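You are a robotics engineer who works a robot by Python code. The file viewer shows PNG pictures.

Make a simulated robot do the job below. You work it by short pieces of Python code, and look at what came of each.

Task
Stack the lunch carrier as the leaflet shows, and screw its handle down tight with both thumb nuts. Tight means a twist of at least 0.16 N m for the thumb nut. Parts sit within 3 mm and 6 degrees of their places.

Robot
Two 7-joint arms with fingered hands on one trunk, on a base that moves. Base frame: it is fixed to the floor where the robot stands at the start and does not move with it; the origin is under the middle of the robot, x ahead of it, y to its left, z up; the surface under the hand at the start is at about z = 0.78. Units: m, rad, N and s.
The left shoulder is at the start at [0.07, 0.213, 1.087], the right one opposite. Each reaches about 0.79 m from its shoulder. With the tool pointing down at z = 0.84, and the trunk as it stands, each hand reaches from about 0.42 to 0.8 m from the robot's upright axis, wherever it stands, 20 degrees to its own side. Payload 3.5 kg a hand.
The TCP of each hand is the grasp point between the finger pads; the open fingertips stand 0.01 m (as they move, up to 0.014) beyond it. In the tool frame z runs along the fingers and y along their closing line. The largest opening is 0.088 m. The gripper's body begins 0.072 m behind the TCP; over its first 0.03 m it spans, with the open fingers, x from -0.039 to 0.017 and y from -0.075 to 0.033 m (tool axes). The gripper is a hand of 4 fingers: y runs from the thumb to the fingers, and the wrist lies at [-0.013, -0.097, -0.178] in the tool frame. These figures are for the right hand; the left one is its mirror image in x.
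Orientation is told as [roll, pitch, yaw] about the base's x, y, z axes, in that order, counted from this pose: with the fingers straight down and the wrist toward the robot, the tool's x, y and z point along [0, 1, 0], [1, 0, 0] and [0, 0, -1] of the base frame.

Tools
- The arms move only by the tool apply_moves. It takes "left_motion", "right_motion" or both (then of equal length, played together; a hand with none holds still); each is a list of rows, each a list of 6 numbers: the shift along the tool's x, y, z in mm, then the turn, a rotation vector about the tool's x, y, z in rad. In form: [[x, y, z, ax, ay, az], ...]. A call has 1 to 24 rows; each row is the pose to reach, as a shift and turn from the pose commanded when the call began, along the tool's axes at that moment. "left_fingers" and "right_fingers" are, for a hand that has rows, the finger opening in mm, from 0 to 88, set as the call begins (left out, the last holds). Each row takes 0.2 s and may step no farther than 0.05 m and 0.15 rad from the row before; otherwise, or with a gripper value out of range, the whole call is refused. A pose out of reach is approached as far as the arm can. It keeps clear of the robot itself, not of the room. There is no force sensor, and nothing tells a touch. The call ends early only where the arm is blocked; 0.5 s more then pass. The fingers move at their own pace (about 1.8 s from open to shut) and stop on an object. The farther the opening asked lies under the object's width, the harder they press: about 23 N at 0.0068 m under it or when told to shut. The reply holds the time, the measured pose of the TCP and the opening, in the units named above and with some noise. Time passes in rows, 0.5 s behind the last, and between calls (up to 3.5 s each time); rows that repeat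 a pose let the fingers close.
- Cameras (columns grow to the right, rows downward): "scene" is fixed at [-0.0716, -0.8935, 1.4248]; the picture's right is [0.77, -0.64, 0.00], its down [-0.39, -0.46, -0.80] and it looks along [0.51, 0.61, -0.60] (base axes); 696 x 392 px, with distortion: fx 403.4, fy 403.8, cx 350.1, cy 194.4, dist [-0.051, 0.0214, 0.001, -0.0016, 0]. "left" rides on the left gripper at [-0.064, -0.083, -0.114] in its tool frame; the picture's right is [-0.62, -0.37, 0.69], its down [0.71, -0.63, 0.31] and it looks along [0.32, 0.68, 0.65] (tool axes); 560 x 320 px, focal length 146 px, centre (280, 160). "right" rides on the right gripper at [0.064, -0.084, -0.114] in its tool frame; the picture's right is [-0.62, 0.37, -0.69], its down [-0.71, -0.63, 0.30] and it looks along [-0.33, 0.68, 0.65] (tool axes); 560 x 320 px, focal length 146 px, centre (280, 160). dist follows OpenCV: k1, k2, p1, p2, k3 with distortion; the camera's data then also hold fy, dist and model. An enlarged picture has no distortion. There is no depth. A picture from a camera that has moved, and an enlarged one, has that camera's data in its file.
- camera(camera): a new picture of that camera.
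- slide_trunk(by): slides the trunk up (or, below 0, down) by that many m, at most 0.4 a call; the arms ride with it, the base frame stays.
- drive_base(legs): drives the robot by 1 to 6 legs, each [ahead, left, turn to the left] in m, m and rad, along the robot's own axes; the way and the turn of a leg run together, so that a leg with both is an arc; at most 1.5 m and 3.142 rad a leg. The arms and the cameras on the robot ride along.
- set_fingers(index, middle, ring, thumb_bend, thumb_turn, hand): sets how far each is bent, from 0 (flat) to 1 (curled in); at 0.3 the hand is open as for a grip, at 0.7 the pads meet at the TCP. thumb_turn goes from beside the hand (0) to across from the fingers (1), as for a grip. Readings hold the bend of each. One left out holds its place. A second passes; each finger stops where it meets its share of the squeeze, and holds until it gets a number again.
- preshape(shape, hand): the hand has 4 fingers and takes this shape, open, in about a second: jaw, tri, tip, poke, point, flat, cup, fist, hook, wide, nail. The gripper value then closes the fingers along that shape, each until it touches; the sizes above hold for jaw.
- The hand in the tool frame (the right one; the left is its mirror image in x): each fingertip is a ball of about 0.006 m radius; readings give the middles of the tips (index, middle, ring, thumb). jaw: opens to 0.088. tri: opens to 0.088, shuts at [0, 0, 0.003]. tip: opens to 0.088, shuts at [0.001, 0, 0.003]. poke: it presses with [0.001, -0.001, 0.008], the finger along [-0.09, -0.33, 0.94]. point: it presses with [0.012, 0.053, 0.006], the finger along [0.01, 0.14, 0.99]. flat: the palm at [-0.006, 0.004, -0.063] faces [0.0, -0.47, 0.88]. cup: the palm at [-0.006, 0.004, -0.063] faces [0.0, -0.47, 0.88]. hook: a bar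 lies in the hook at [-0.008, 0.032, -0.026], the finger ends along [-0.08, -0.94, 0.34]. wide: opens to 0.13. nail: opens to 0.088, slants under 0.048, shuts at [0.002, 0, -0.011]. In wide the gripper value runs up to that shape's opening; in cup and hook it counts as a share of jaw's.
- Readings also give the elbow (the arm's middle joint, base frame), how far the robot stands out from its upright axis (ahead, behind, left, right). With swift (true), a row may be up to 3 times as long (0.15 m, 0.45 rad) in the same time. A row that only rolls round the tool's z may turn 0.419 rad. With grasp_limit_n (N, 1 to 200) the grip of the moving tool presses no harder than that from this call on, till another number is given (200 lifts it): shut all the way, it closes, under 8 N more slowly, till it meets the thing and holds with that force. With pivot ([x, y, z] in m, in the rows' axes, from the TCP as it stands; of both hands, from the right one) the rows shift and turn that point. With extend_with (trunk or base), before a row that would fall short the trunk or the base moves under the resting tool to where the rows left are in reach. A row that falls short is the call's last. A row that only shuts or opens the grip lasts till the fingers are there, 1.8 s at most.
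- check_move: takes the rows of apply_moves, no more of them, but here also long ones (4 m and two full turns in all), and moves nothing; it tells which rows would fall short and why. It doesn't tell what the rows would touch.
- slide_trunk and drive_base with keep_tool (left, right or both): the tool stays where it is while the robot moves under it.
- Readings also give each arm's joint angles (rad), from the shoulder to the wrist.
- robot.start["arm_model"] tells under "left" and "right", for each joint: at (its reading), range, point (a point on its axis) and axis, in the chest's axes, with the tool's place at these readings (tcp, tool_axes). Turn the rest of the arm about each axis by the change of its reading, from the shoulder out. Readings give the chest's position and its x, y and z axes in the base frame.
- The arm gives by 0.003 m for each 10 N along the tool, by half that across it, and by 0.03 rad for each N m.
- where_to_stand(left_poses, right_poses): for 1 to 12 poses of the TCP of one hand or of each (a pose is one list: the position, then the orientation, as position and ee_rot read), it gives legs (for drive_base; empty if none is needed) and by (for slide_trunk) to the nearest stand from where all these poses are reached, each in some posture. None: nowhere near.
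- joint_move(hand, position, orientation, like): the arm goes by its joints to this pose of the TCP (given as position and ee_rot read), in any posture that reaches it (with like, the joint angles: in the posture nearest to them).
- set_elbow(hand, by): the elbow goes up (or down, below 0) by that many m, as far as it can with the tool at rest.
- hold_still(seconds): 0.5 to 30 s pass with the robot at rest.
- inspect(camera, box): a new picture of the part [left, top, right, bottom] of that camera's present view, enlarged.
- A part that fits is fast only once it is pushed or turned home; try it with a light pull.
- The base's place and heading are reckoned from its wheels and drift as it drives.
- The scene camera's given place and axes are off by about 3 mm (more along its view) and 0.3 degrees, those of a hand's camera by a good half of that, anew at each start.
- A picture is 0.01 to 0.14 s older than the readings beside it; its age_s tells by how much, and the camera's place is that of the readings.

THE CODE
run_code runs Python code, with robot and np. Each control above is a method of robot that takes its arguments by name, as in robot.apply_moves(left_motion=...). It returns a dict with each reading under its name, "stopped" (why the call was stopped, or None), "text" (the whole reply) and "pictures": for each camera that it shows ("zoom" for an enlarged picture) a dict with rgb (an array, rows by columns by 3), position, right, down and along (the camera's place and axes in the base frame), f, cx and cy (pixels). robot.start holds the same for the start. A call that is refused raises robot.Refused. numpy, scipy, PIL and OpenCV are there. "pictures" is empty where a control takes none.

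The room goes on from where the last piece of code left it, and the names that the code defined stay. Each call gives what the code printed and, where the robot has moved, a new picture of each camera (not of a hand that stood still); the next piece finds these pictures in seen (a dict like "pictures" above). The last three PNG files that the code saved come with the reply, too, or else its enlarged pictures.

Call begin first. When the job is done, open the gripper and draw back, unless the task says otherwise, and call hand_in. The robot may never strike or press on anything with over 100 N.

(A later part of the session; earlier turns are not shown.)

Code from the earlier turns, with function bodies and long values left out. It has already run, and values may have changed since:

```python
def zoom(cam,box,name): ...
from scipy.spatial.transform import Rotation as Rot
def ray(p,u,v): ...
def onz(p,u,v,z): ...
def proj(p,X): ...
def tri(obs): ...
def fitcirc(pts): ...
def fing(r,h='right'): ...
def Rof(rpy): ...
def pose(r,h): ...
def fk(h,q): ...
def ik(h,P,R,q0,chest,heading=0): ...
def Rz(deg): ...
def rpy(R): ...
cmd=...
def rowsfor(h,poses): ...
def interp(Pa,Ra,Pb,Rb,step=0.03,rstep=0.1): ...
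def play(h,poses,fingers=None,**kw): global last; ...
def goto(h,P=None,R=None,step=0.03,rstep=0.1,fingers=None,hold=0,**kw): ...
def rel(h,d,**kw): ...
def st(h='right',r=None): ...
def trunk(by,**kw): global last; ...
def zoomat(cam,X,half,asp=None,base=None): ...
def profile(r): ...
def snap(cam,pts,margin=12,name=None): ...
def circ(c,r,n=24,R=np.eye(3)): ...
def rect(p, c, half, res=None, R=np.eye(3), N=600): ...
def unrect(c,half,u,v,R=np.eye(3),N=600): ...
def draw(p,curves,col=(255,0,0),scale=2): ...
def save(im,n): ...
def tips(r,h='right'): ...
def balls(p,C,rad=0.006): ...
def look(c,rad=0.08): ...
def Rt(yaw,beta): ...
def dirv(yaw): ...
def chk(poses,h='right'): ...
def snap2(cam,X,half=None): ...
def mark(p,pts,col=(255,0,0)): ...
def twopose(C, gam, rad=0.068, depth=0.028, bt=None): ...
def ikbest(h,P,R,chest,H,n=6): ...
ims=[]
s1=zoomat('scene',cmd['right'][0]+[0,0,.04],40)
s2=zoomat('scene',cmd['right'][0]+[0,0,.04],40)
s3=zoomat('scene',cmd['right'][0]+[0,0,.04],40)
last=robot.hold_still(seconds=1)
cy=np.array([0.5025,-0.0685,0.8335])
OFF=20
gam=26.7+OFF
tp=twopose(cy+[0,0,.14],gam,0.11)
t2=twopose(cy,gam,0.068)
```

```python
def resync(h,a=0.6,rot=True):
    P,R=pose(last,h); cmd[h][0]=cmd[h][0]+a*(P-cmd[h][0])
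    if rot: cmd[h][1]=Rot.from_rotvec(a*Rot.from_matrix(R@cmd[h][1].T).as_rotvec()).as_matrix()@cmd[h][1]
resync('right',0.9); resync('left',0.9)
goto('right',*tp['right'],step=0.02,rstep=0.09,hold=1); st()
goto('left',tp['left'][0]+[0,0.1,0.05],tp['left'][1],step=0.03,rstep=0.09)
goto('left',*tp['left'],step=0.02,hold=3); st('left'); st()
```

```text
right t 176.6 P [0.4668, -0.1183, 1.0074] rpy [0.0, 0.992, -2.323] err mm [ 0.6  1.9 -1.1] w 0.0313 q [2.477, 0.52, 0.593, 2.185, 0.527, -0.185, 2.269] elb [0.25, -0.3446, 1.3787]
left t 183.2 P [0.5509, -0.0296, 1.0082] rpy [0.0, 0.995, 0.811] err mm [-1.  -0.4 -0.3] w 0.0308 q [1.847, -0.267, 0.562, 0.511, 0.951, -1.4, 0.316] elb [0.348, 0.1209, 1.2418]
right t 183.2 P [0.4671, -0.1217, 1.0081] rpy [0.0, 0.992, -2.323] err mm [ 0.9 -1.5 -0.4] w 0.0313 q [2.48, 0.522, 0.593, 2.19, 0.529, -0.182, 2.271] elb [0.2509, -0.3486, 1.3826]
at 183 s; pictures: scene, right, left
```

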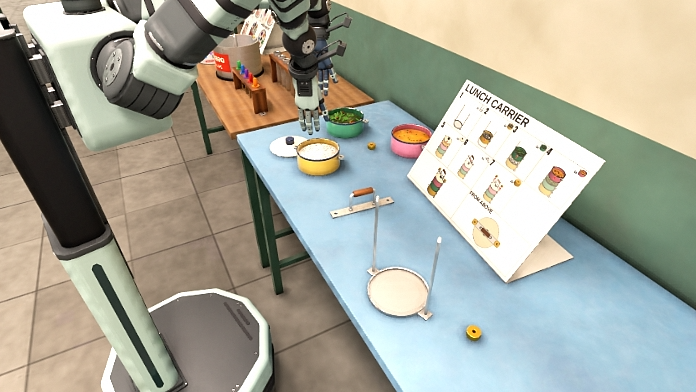

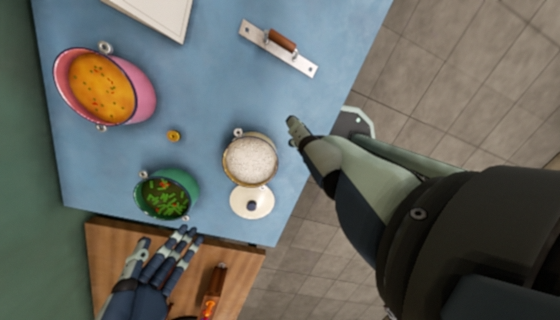

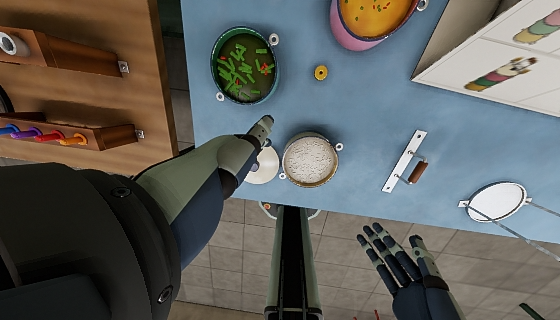

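```python
def Rzz(d): return Rot.from_euler('z',np.radians(d)).as_matrix()
def handposes(C,Rw,rad):
    loc=twopose([0,0,0],0,rad)
    return {h:(np.array(C)+Rw@loc[h][0],Rw@loc[h][1]) for h in loc}
def play2(seq,**kw):
    global last
    for i in range(0,len(seq),24):
        ch=seq[i:i+24]
        last=robot.apply_moves(left_motion=rowsfor('left',[s['left'] for s in ch]),right_motion=rowsfor('right',[s['right'] for s in ch]),**kw)
        bad=last['stopped'] or 'short' in last['text']
        for h in cmd:
            if np.linalg.norm(pose(last,h)[0]-ch[-1][h][0])>0.012: bad=True
        if bad:
            print('!!',last['stopped'],last['text'])
            for h in cmd: cmd[h]=list(pose(last,h))
            raise RuntimeError('move fell short')
        for h in cmd: cmd[h]=[ch[-1][h][0].copy(),ch[-1][h][1].copy()]
B=dict(C=cy+[0,0,.14],R=Rzz(gam),rad=0.11)
def bseq(C=None,R=None,rad=None,step=0.02,rstep=0.05,hold=0,ease=False):
    C=B['C'] if C is None else np.array(C,float); R=B['R'] if R is None else R; rad=B['rad'] if rad is None else rad
    rv=Rot.from_matrix(R@B['R'].T).as_rotvec()
    n=max(1,int(np.ceil(max(np.linalg.norm(C-B['C'])/step,abs(rad-B['rad'])/step,np.linalg.norm(rv)/rstep)*(1.5 if ease else 1)-1e-6)))
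    seq=[]
    for k in range(1,n+1):
        s=k/n
        if ease: s=3*s*s-2*s**3
        seq.append(handposes(B['C']+(C-B['C'])*s,Rot.from_rotvec(rv*s).as_matrix()@B['R'],B['rad']+(rad-B['rad'])*s))
    return seq+[seq[-1]]*hold,dict(C=C,R=R,rad=rad)
def bgo(*a,check=False,**k):
    seq,new=bseq(*a,**k)
    if check:
        s=seq[::max(1,len(seq)//8)]+[seq[-1]]
        t=robot.check_move(left_motion=rowsfor('left',[x['left'] for x in s]),right_motion=rowsfor('right',[x['right'] for x in s]))['text']
        if not t.startswith('every row'): print(t); raise RuntimeError('not in reach')
    play2(seq); B.update(new)
def st2(): st('left'); st('right')
def look2(c,rad=0.1,extra=[],scene=True):
    out={}
    for cam in ('left','right'):
        out[cam]=snap(cam,circ(c,rad),margin=3)
    save(np.vstack([draw(out[cam],[circ(c,.062,60)]+balls(out[cam],np.r_[tips(last,'left')[:3],tips(last,'right')[:3]])+extra) for cam in ('left','right')]),'r1.png')
    if scene:
        out['scene']=snap('scene',circ(c+[0,0,-.01],rad),margin=10); save(draw(out['scene'],[circ(c,.062,60)]+extra),'r2.png')
    return out
bgo(cy+[0,0,.05],rad=0.085,check=True,hold=1)
bgo(cy+[0,0,0],rad=0.080,step=0.012,check=True,hold=3); st2()
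o=look2(cy)
```

```text
left t 187.2 P [0.5319, -0.0517, 0.8685] rpy [0.002, 0.995, 0.811] err mm [ 0.5 -0.7 -0. ] w 0.0308 q [1.569, -0.271, 0.658, 0.503, 0.826, -1.094, 0.396] elb [0.3507, 0.1176, 1.164]
right t 187.2 P [0.4856, -0.098, 0.8693] rpy [0.0, 0.992, -2.323] err mm [-1.1  0.3  0.8] w 0.0313 q [2.026, 0.37, 0.552, 1.984, 0.374, 0.105, 2.187] elb [0.3334, -0.3035, 1.2917]
at 187 s; pictures: scene, right, left, r1.png, r2.png
```

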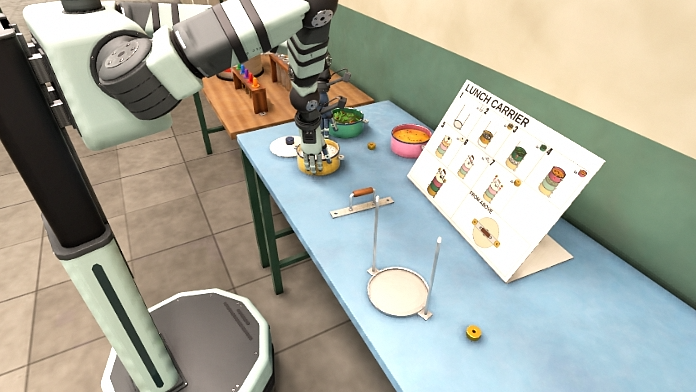

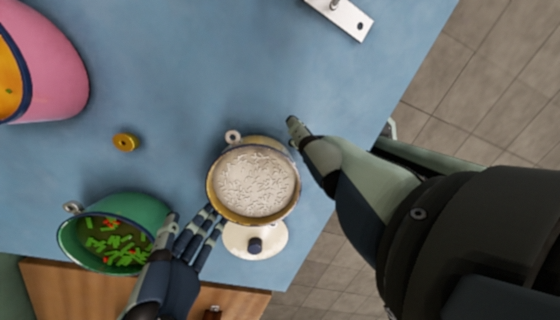

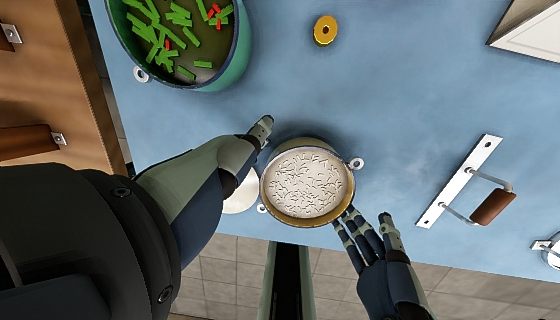

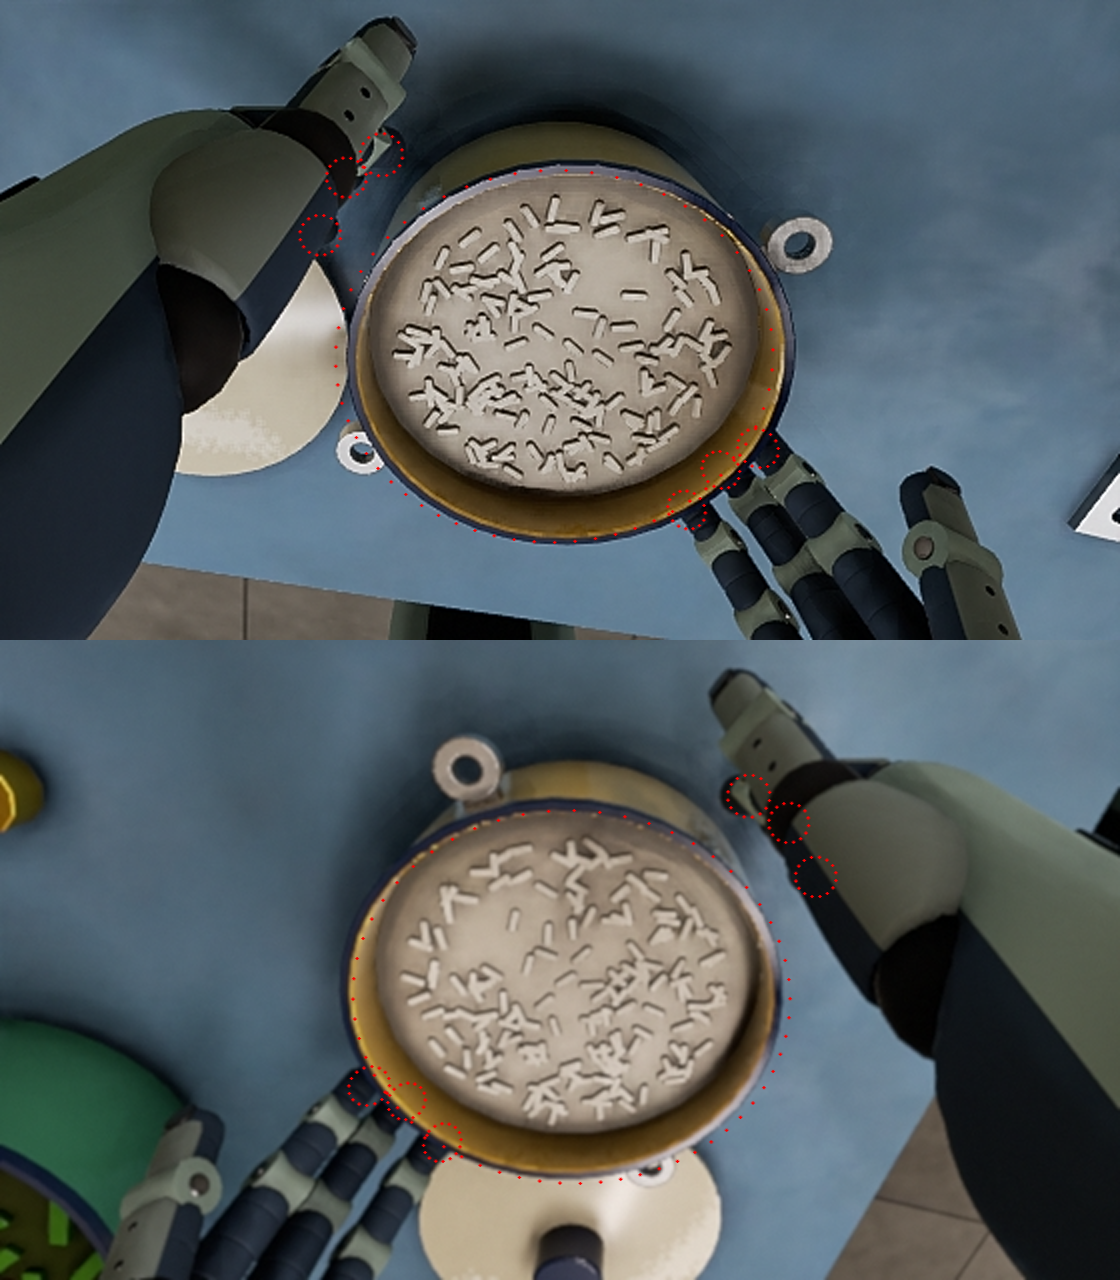

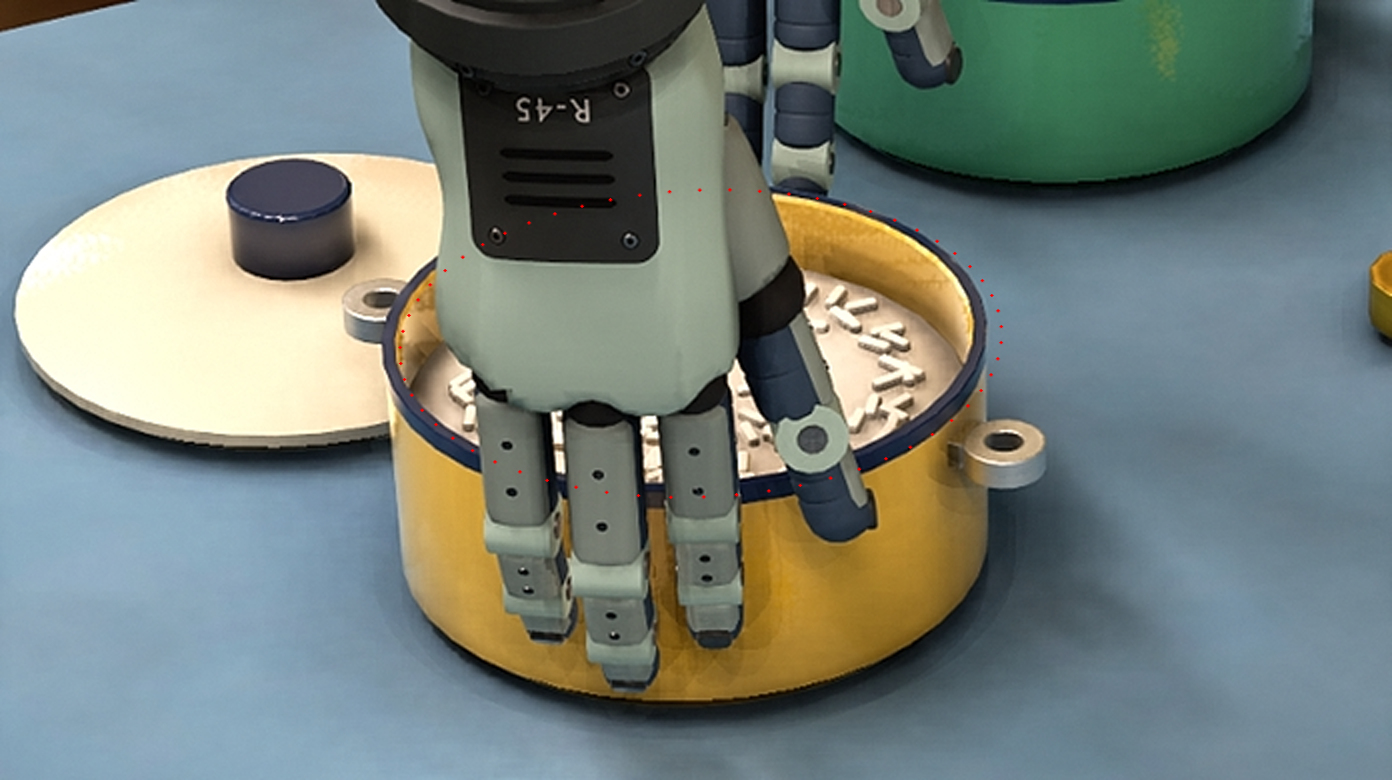

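```python
cy=cy+[0.0008,-0.0018,0]
bgo(cy,rad=0.072,step=0.004)
for rad in (0.067,0.063):
    bgo(rad=rad,step=0.002,hold=2); print(rad); st2(); fing(last,'left'); fing(last)
o=look2(cy)
```

```text
0.067
left t 189.6 P [0.5253, -0.0615, 0.8683] rpy [0.002, 0.992, 0.814] err mm [ 2.1  0.8 -0.2] w 0.0305 q [1.6, -0.26, 0.707, 0.583, 0.826, -1.035, 0.433] elb [0.3495, 0.1182, 1.1725]
right t 189.6 P [0.4957, -0.0907, 0.8668] rpy [-0.001, 0.988, -2.322] err mm [-0.8 -0.  -1.7] w 0.0313 q [2.018, 0.34, 0.569, 1.937, 0.384, 0.07, 2.201] elb [0.3353, -0.2979, 1.2844]
fingers 0.0305 [0.14, 0.1, 0.14, 0.33, 0.06] [[-0.0089, 0.0682, -0.0078], [0.0087, 0.0778, -0.0059], [0.0258, 0.07, -0.009], [-0.0341, 0.0464, -0.0392]]
fingers 0.0313 [0.15, 0.1, 0.14, 0.34, 0.06] [[0.0074, 0.0673, -0.0069], [-0.0096, 0.0784, -0.0071], [-0.0246, 0.0685, -0.0089], [0.0335, 0.0474, -0.0386]]
0.063
left t 190.9 P [0.5233, -0.0628, 0.8692] rpy [0.0, 0.985, 0.816] err mm [2.8 2.4 0.7] w 0.0311 q [1.607, -0.255, 0.73, 0.607, 0.843, -1.007, 0.428] elb [0.3494, 0.1232, 1.1751]
right t 190.9 P [0.4976, -0.088, 0.8677] rpy [0.003, 0.983, -2.319] err mm [-1.6 -0.2 -0.8] w 0.0308 q [2.018, 0.33, 0.574, 1.927, 0.389, 0.059, 2.206] elb [0.3378, -0.2896, 1.2878]
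fingers 0.0311 [0.1, 0.11, 0.14, 0.33, 0.06] [[-0.0072, 0.0711, -0.0103], [0.0079, 0.0773, -0.0059], [0.0236, 0.0685, -0.008], [-0.0341, 0.0464, -0.0392]]
fingers 0.0308 [0.09, 0.09, 0.12, 0.34, 0.06] [[0.0073, 0.0717, -0.0118], [-0.0095, 0.0797, -0.0074], [-0.025, 0.07, -0.0098], [0.0335, 0.0474, -0.0386]]
at 191 s; pictures: scene, right, left, r1.png, r2.png
```

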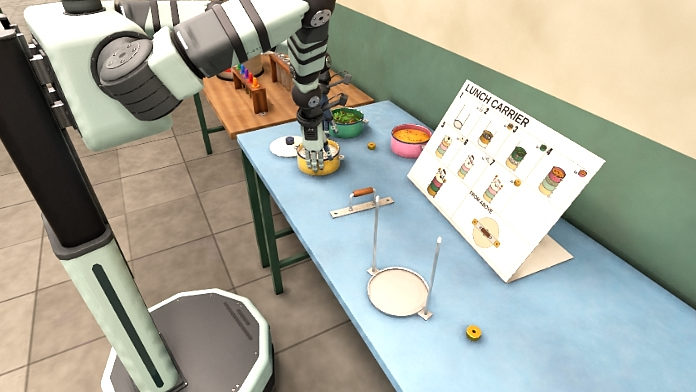

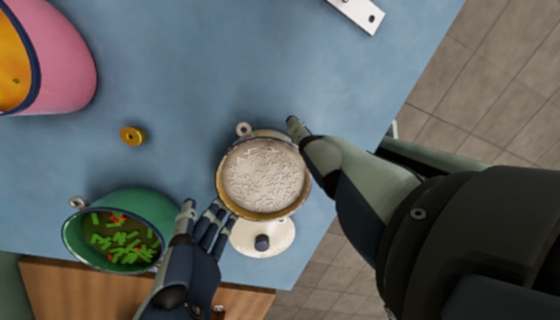

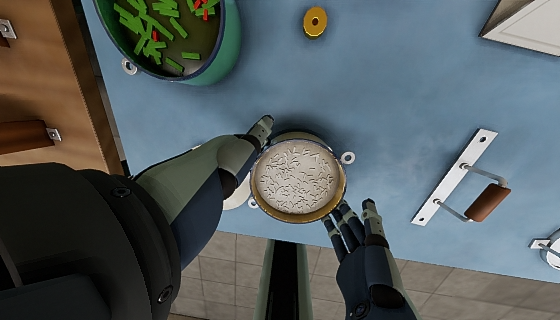

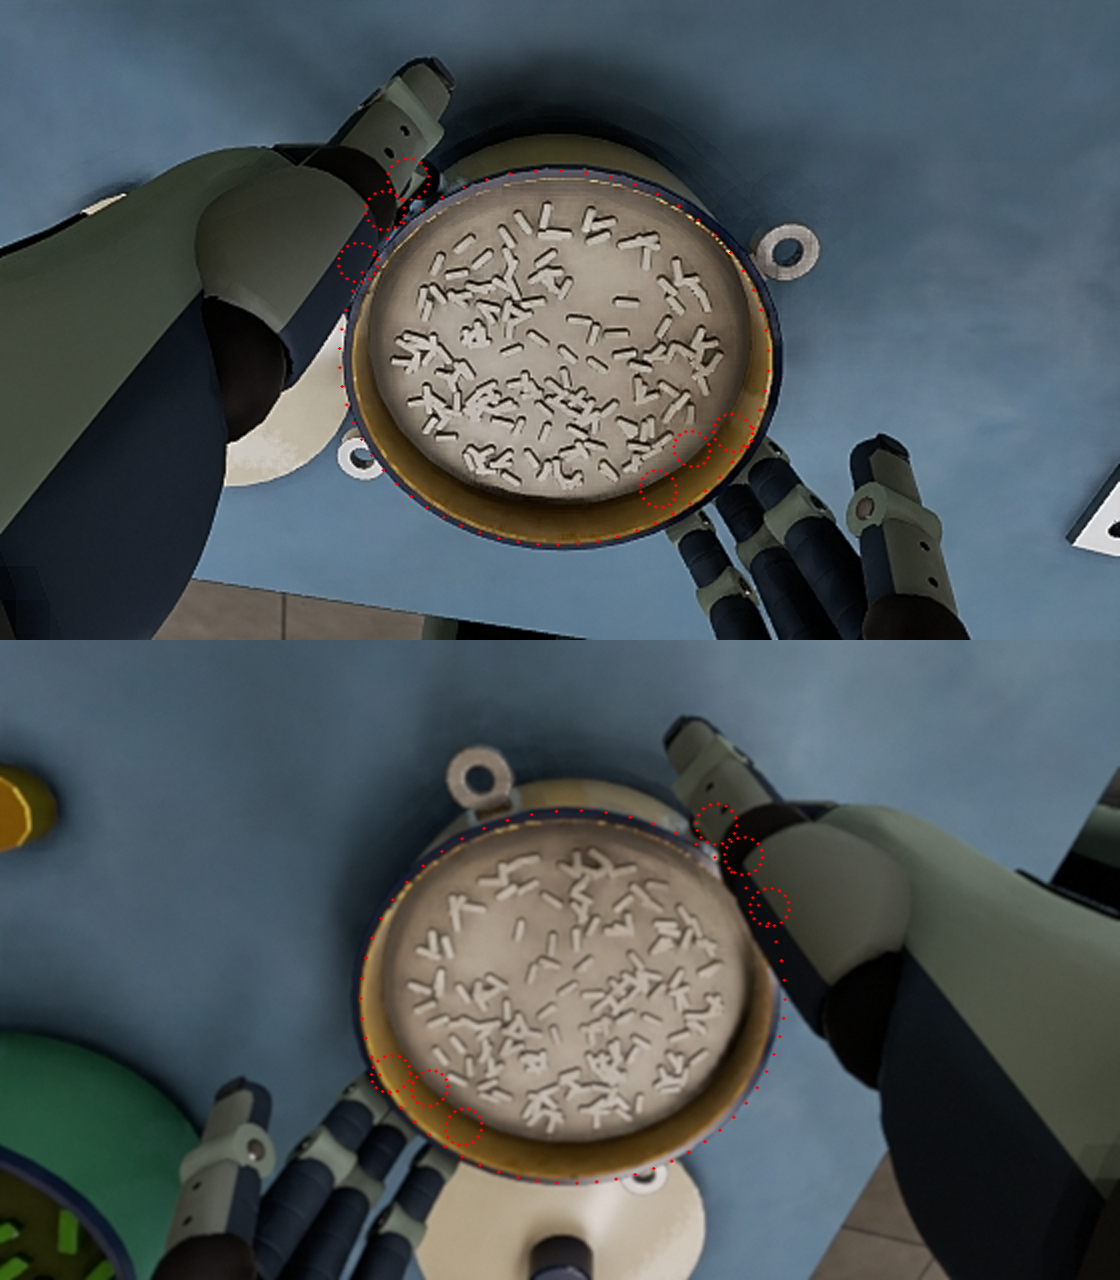

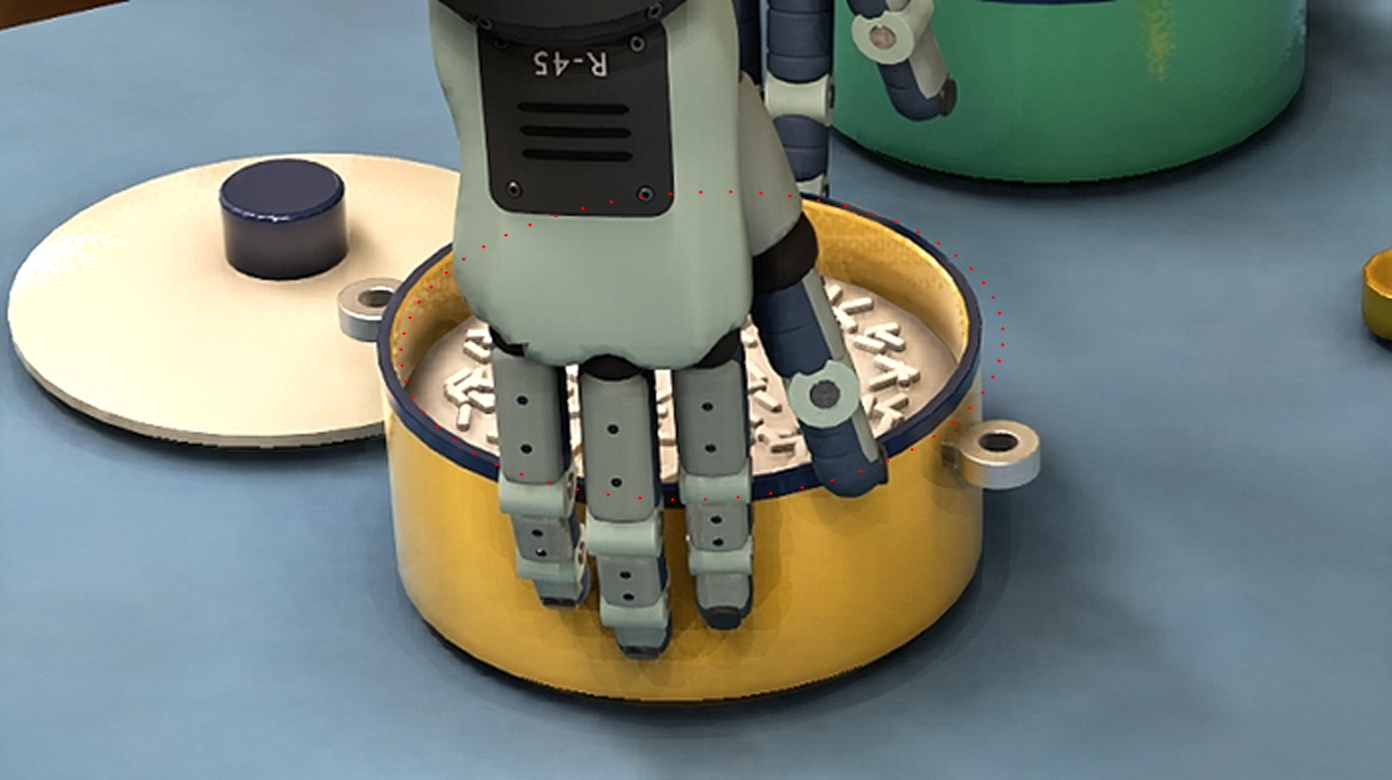

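```python
bgo(B['C']+0.001*dirv(gam-90),rad=0.059,step=0.002,hold=2); st2(); fing(last,'left'); fing(last)
f0=snap('scene',circ(cy+[0,0,-.02],.1),margin=8)
bgo(B['C']+[0,0,.012],step=0.003,hold=3); st2(); fing(last,'left'); fing(last)
f1=snap('scene',circ(cy+[0,0,-.02],.1),margin=8)
o=look2(B['C'],scene=False)
last=robot.hold_still(seconds=15)
f2=snap('scene',circ(cy+[0,0,-.02],.1),margin=8)
save(np.vstack([f0['rgb'],f1['rgb'],f2['rgb']]),'r3.png')
```

```text
left t 192.4 P [0.5227, -0.0653, 0.8698] rpy [0.001, 0.972, 0.817] err mm [4.2 3.5 1.3] w 0.0302 q [1.614, -0.257, 0.735, 0.618, 0.852, -0.991, 0.431] elb [0.3492, 0.1195, 1.1768]
right t 192.4 P [0.5006, -0.087, 0.8674] rpy [0.004, 0.972, -2.322] err mm [-2.1 -1.5 -1.1] w 0.0299 q [2.014, 0.318, 0.578, 1.911, 0.398, 0.044, 2.215] elb [0.3425, -0.2934, 1.287]
fingers 0.0302 [0.08, 0.09, 0.11, 0.33, 0.06] [[-0.0089, 0.0719, -0.0104], [0.0095, 0.0789, -0.0075], [0.0248, 0.0708, -0.0109], [-0.0341, 0.0464, -0.0392]]
fingers 0.0299 [0.11, 0.09, 0.14, 0.34, 0.06] [[0.0094, 0.0699, -0.0097], [-0.0075, 0.0792, -0.0088], [-0.0238, 0.069, -0.0096], [0.0335, 0.0474, -0.0386]]
left t 194.3 P [0.5236, -0.0644, 0.8815] rpy [-0.002, 0.972, 0.81] err mm [5.1 4.4 1. ] w 0.0296 q [1.646, -0.243, 0.763, 0.653, 0.874, -0.983, 0.424] elb [0.3552, 0.1216, 1.1872]
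right t 194.3 P [0.5005, -0.0889, 0.8789] rpy [0.003, 0.971, -2.317] err mm [-2.2 -3.4 -1.6] w 0.034 q [2.046, 0.326, 0.581, 1.927, 0.408, 0.023, 2.215] elb [0.334, -0.2931, 1.2936]
fingers 0.0296 [0.07, 0.1, 0.14, 0.33, 0.06] [[-0.0089, 0.0745, -0.0123], [0.0058, 0.0761, -0.0075], [0.0222, 0.0676, -0.0084], [-0.0341, 0.0464, -0.0392]]
fingers 0.034 [0.08, 0.09, 0.13, 0.34, 0.06] [[0.0018, 0.0738, -0.012], [-0.0108, 0.0792, -0.0069], [-0.0307, 0.0693, -0.009], [0.0335, 0.0474, -0.0386]]
at 211 s; pictures: scene, right, left, r1.png, r3.png
```

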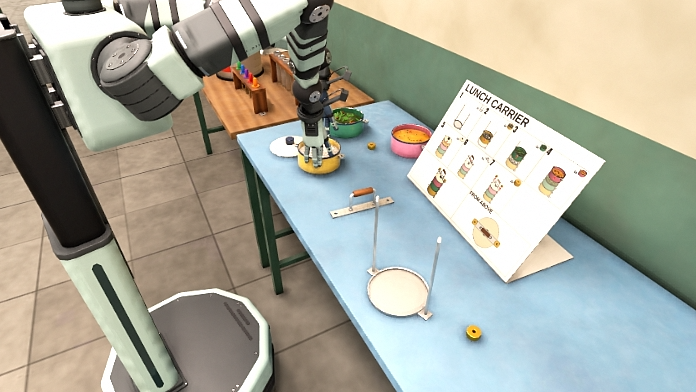

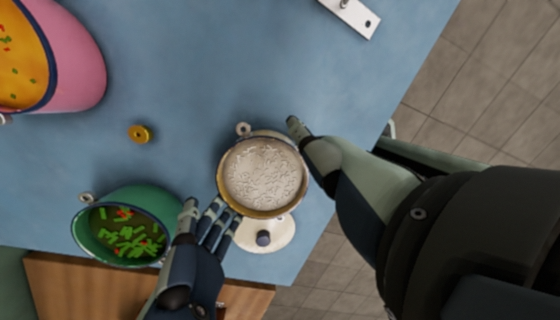

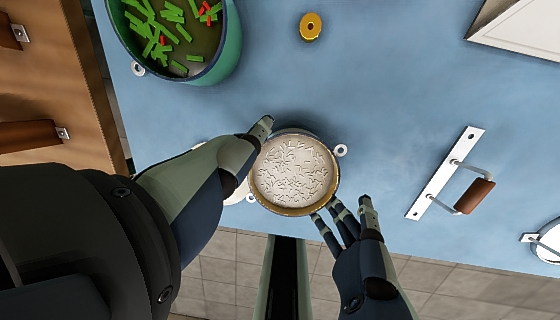

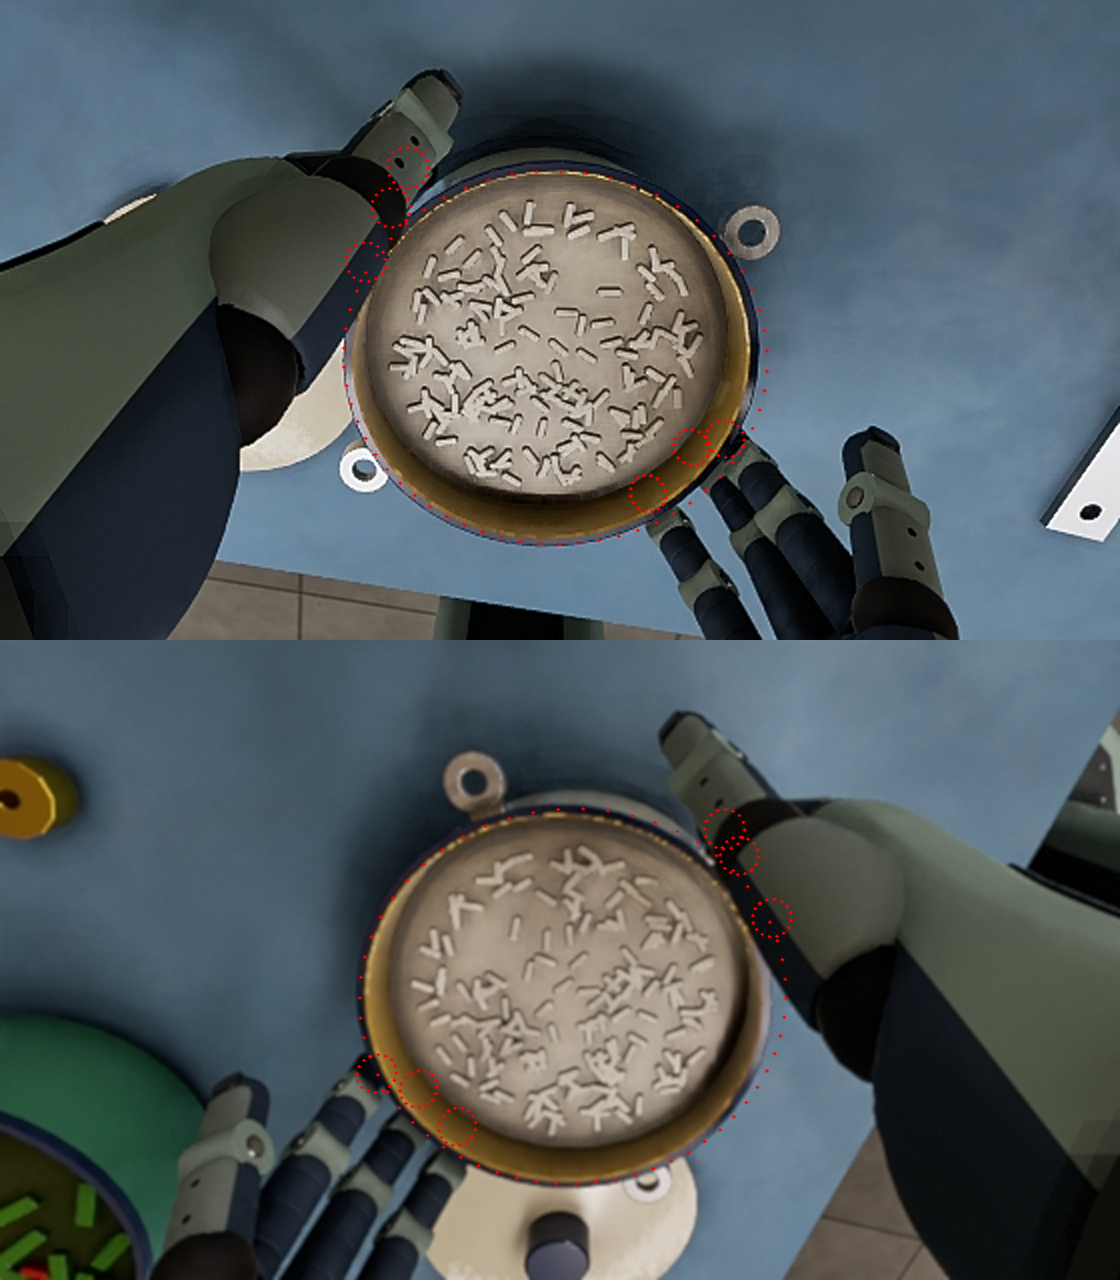

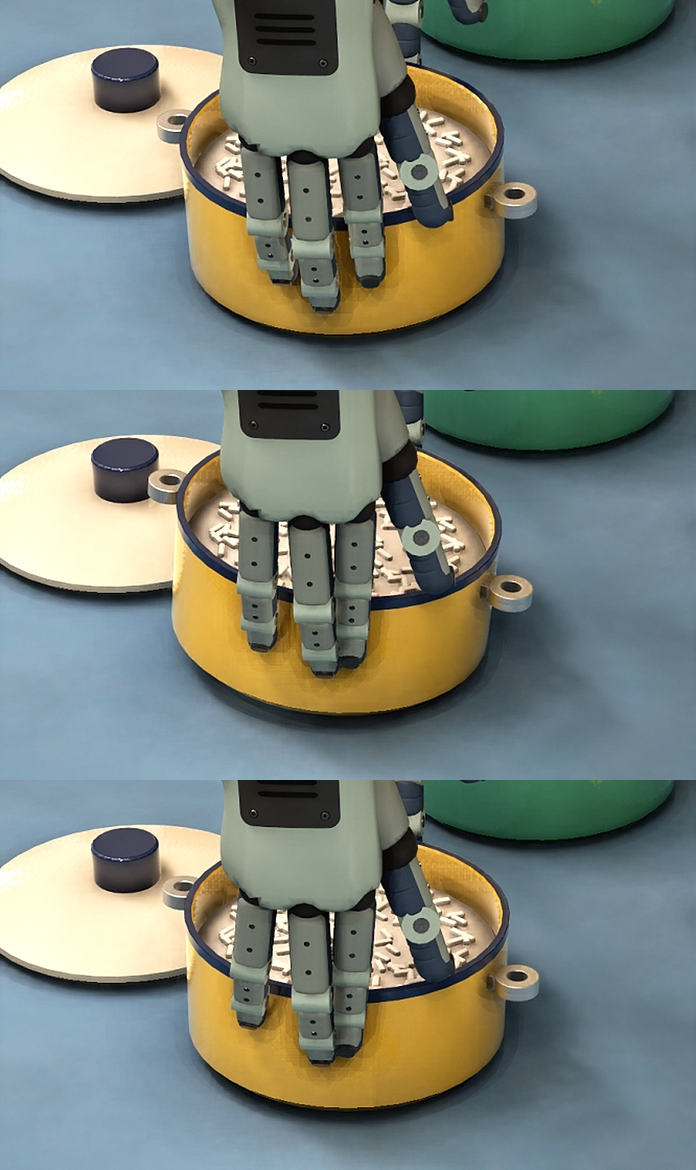

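```python
bgo(rad=0.078,step=0.004,hold=1)
bgo(cy+[0,0,-0.003],step=0.006,hold=2); st2(); fing(last,'left'); fing(last)
bgo(rad=0.068,step=0.004)
bgo(rad=0.052,step=0.002,hold=2); st2(); fing(last,'left'); fing(last)
box=[284,132,356,182]
def sz(): return robot.inspect(camera='scene',box=box)['pictures']['zoom']['rgb']
fr=[sz()]; ts=[last['time']]
bgo(B['C']+[0,0,.010],step=0.005); st2(); fing(last,'left'); fing(last)
fr.append(sz()); ts.append(last['time'])
for dt in (0.5,2,3,6):
    last=robot.hold_still(seconds=dt); fr.append(sz()); ts.append(last['time'])
st2(); fing(last,'left'); fing(last); print(ts)
save(np.vstack([np.hstack(fr[i:i+2]) for i in (0,2,4)]),'r3.png')
```

```text
left t 213.5 P [0.5308, -0.0556, 0.8649] rpy [0.0, 0.995, 0.813] err mm [ 0.  -1.3 -0.6] w 0.0299 q [1.58, -0.265, 0.653, 0.539, 0.777, -1.082, 0.449] elb [0.3497, 0.1208, 1.1625]
right t 213.5 P [0.4887, -0.0977, 0.8651] rpy [-0.005, 0.993, -2.327] err mm [-0.2  1.  -0.4] w 0.0349 q [2.018, 0.367, 0.555, 1.969, 0.372, 0.098, 2.185] elb [0.3355, -0.3027, 1.287]
fingers 0.0299 [0.04, 0.1, 0.14, 0.34, 0.06] [[-0.0084, 0.0771, -0.0161], [0.0093, 0.0787, -0.0057], [0.0251, 0.0691, -0.0074], [-0.0341, 0.0464, -0.0392]]
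fingers 0.0349 [0.07, 0.09, 0.2, 0.34, 0.06] [[0.0006, 0.0743, -0.0142], [-0.01, 0.0777, -0.0067], [-0.0344, 0.0594, -0.004], [0.0335, 0.0474, -0.0386]]
left t 216.9 P [0.5179, -0.068, 0.8652] rpy [-0.005, 0.965, 0.808] err mm [ 4.9  5.2 -0.3] w 0.0299 q [1.62, -0.243, 0.77, 0.665, 0.86, -0.937, 0.436] elb [0.3509, 0.1206, 1.1804]
right t 216.9 P [0.5026, -0.0826, 0.8631] rpy [-0.008, 0.956, -2.325] err mm [-4.1 -2.8 -2.4] w 0.0351 q [1.998, 0.298, 0.585, 1.881, 0.407, 0.019, 2.218] elb [0.3438, -0.2861, 1.2827]
fingers 0.0299 [0.04, 0.08, 0.13, 0.34, 0.06] [[-0.0084, 0.0771, -0.0161], [0.0117, 0.0806, -0.009], [0.0264, 0.0703, -0.0084], [-0.0341, 0.0464, -0.0392]]
fingers 0.0351 [0.06, 0.08, 0.16, 0.34, 0.06] [[0.0015, 0.0751, -0.0146], [-0.0095, 0.0816, -0.0079], [-0.0351, 0.0641, -0.0058], [0.0335, 0.0474, -0.0386]]
left t 217.9 P [0.5186, -0.0664, 0.874] rpy [-0.004, 0.964, 0.81] err mm [ 5.6  6.8 -1.5] w 0.0299 q [1.648, -0.232, 0.791, 0.695, 0.88, -0.93, 0.436] elb [0.3515, 0.1245, 1.1884]
right t 217.9 P [0.5017, -0.0843, 0.8717] rpy [-0.008, 0.961, -2.324] err mm [-5.  -4.5 -3.8] w 0.0343 q [2.026, 0.309, 0.59, 1.902, 0.415, 0.012, 2.224] elb [0.3342, -0.2874, 1.2888]
fingers 0.0299 [0.04, 0.09, 0.15, 0.34, 0.06] [[-0.0084, 0.0771, -0.0161], [0.013, 0.0793, -0.0067], [0.0281, 0.0678, -0.0082], [-0.0341, 0.0464, -0.0392]]
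fingers 0.0343 [0.05, 0.08, 0.16, 0.34, 0.06] [[0.0015, 0.0744, -0.0146], [-0.0084, 0.0807, -0.0086], [-0.0358, 0.0652, -0.006], [0.0335, 0.0474, -0.0386]]
left t 230.0 P [0.5183, -0.0685, 0.8765] rpy [-0.003, 0.967, 0.811] err mm [5.3 4.7 1. ] w 0.0299 q [1.646, -0.232, 0.792, 0.693, 0.878, -0.934, 0.436] elb [0.3539, 0.1254, 1.1862]
right t 230.0 P [0.5024, -0.0837, 0.8724] rpy [-0.002, 0.964, -2.325] err mm [-4.3 -3.9 -3.1] w 0.0346 q [2.026, 0.309, 0.59, 1.902, 0.414, 0.017, 2.225] elb [0.3342, -0.2874, 1.2888]
fingers 0.0299 [0.01, 0.07, 0.14, 0.34, 0.06] [[-0.0103, 0.0792, -0.017], [0.0153, 0.0812, -0.0101], [0.0321, 0.0677, -0.0079], [-0.0341, 0.0464, -0.0392]]
fingers 0.0346 [0.06, 0.09, 0.18, 0.34, 0.06] [[0.0007, 0.0743, -0.0135], [-0.0084, 0.0792, -0.0068], [-0.0336, 0.0643, -0.0052], [0.0335, 0.0474, -0.0386]]
[216.9, 217.9, 218.6, 220.7, 224.0, 230.0]
at 230 s; pictures: scene, right, left, r3.png
```

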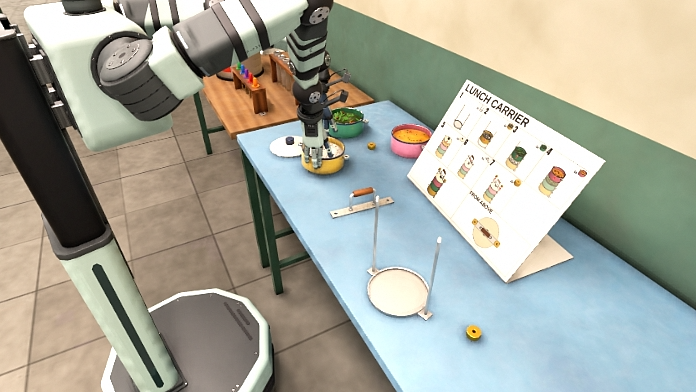

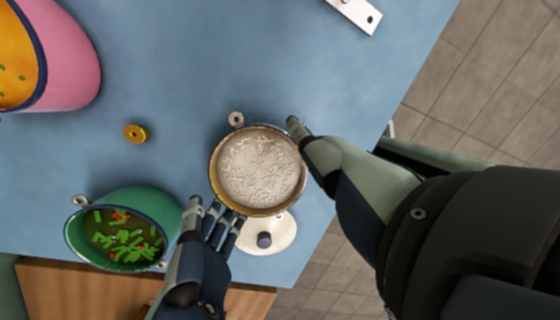

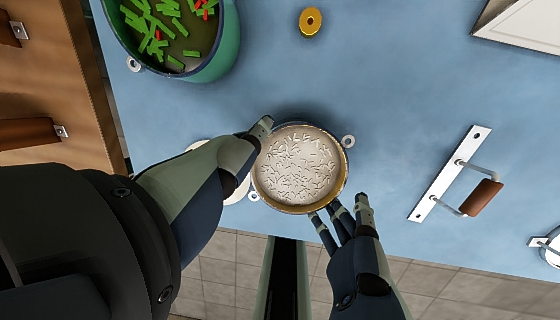

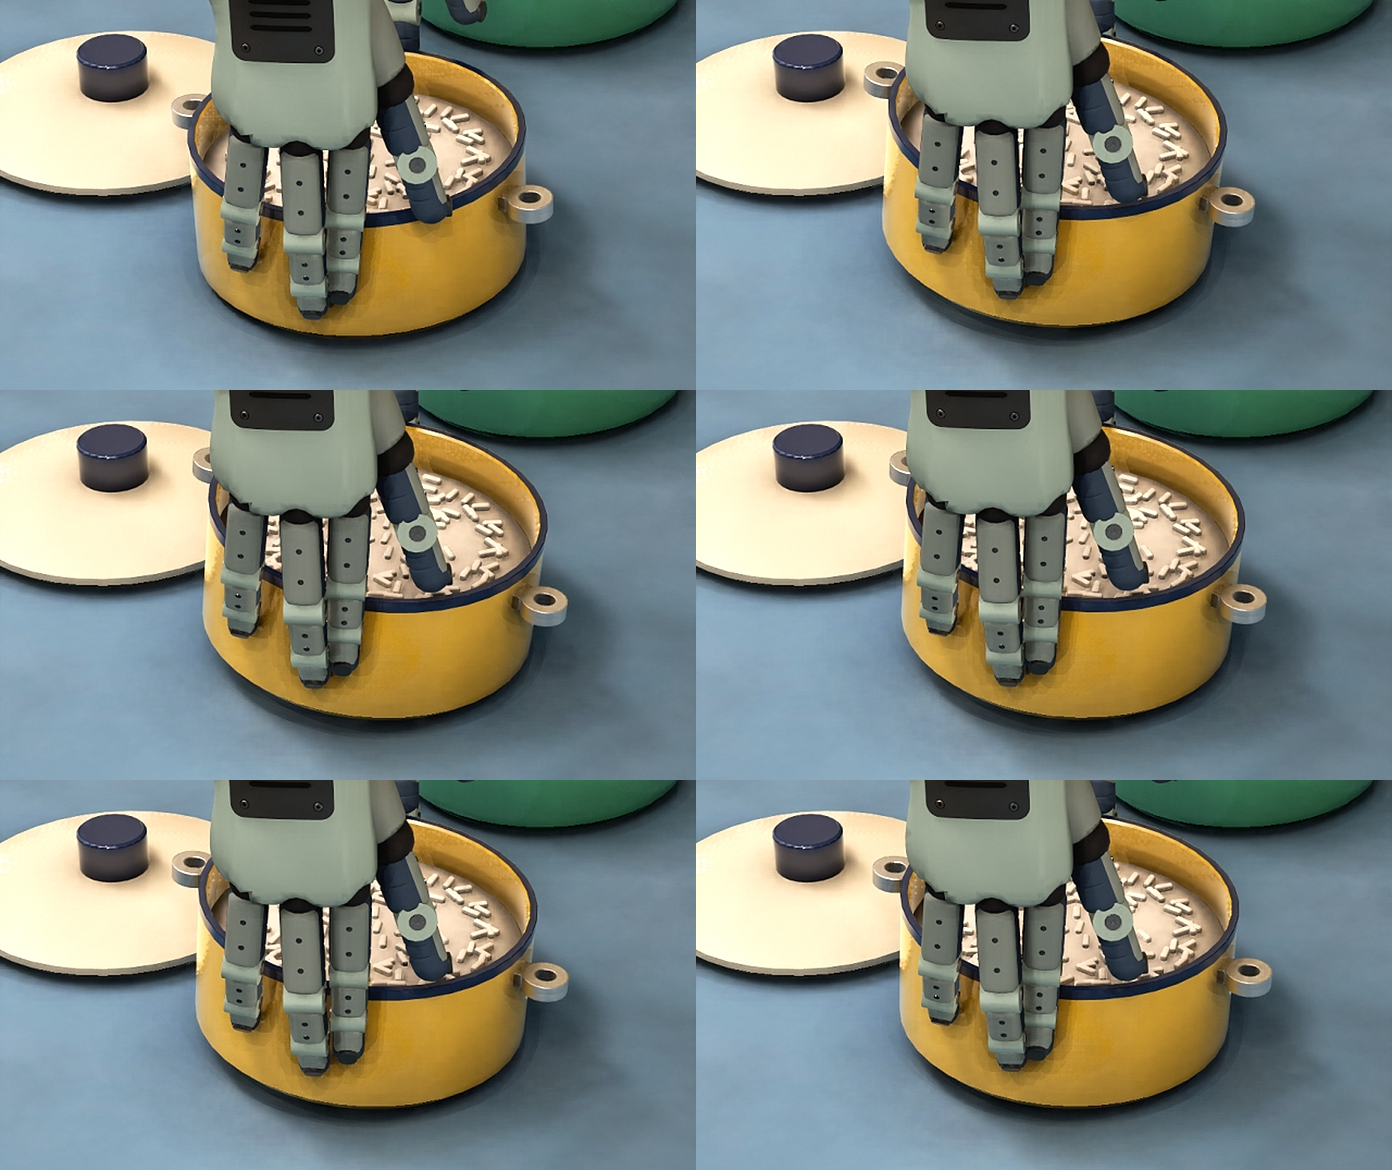

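```python
bgo(cy+[0,0,-0.003],step=0.004)
bgo(rad=0.085,step=0.004,hold=1)
for h in ('right','left'): robot.preshape(shape='flat',hand=h)
last=robot.hold_still(seconds=2); fing(last,'left'); fing(last); st2()
o=look2(cy)
save(np.hstack([rect(o['left'],cy,.09),rect(o['right'],cy,.09)]),'r3.png')
```

```text
flat 0.0001 [0.02, 0.0, 0.0, 0.71, 0.0] [[-0.0087, 0.0781, -0.0161], [0.0086, 0.0896, -0.0159], [0.0273, 0.0825, -0.0202], [-0.0335, 0.0472, -0.0398]]
flat 0.0805 [0.0, 0.0, 0.01, 0.71, 0.0] [[0.0105, 0.0801, -0.0201], [-0.0096, 0.0895, -0.0159], [-0.0281, 0.082, -0.0206], [0.0343, 0.0474, -0.0405]]
left t 237.4 P [0.5354, -0.0479, 0.8643] rpy [0.002, 0.996, 0.811] err mm [-0.2  1.3 -1.2] w 0.0001 q [1.578, -0.258, 0.628, 0.529, 0.752, -1.103, 0.457] elb [0.3487, 0.121, 1.1631]
right t 237.4 P [0.484, -0.103, 0.8642] rpy [-0.004, 0.994, -2.329] err mm [-0.1  0.8 -1.3] w 0.0805 q [2.023, 0.384, 0.546, 1.99, 0.37, 0.11, 2.176] elb [0.3334, -0.3111, 1.2873]
at 237 s; pictures: scene, right, left, r1.png, r2.png, r3.png
```

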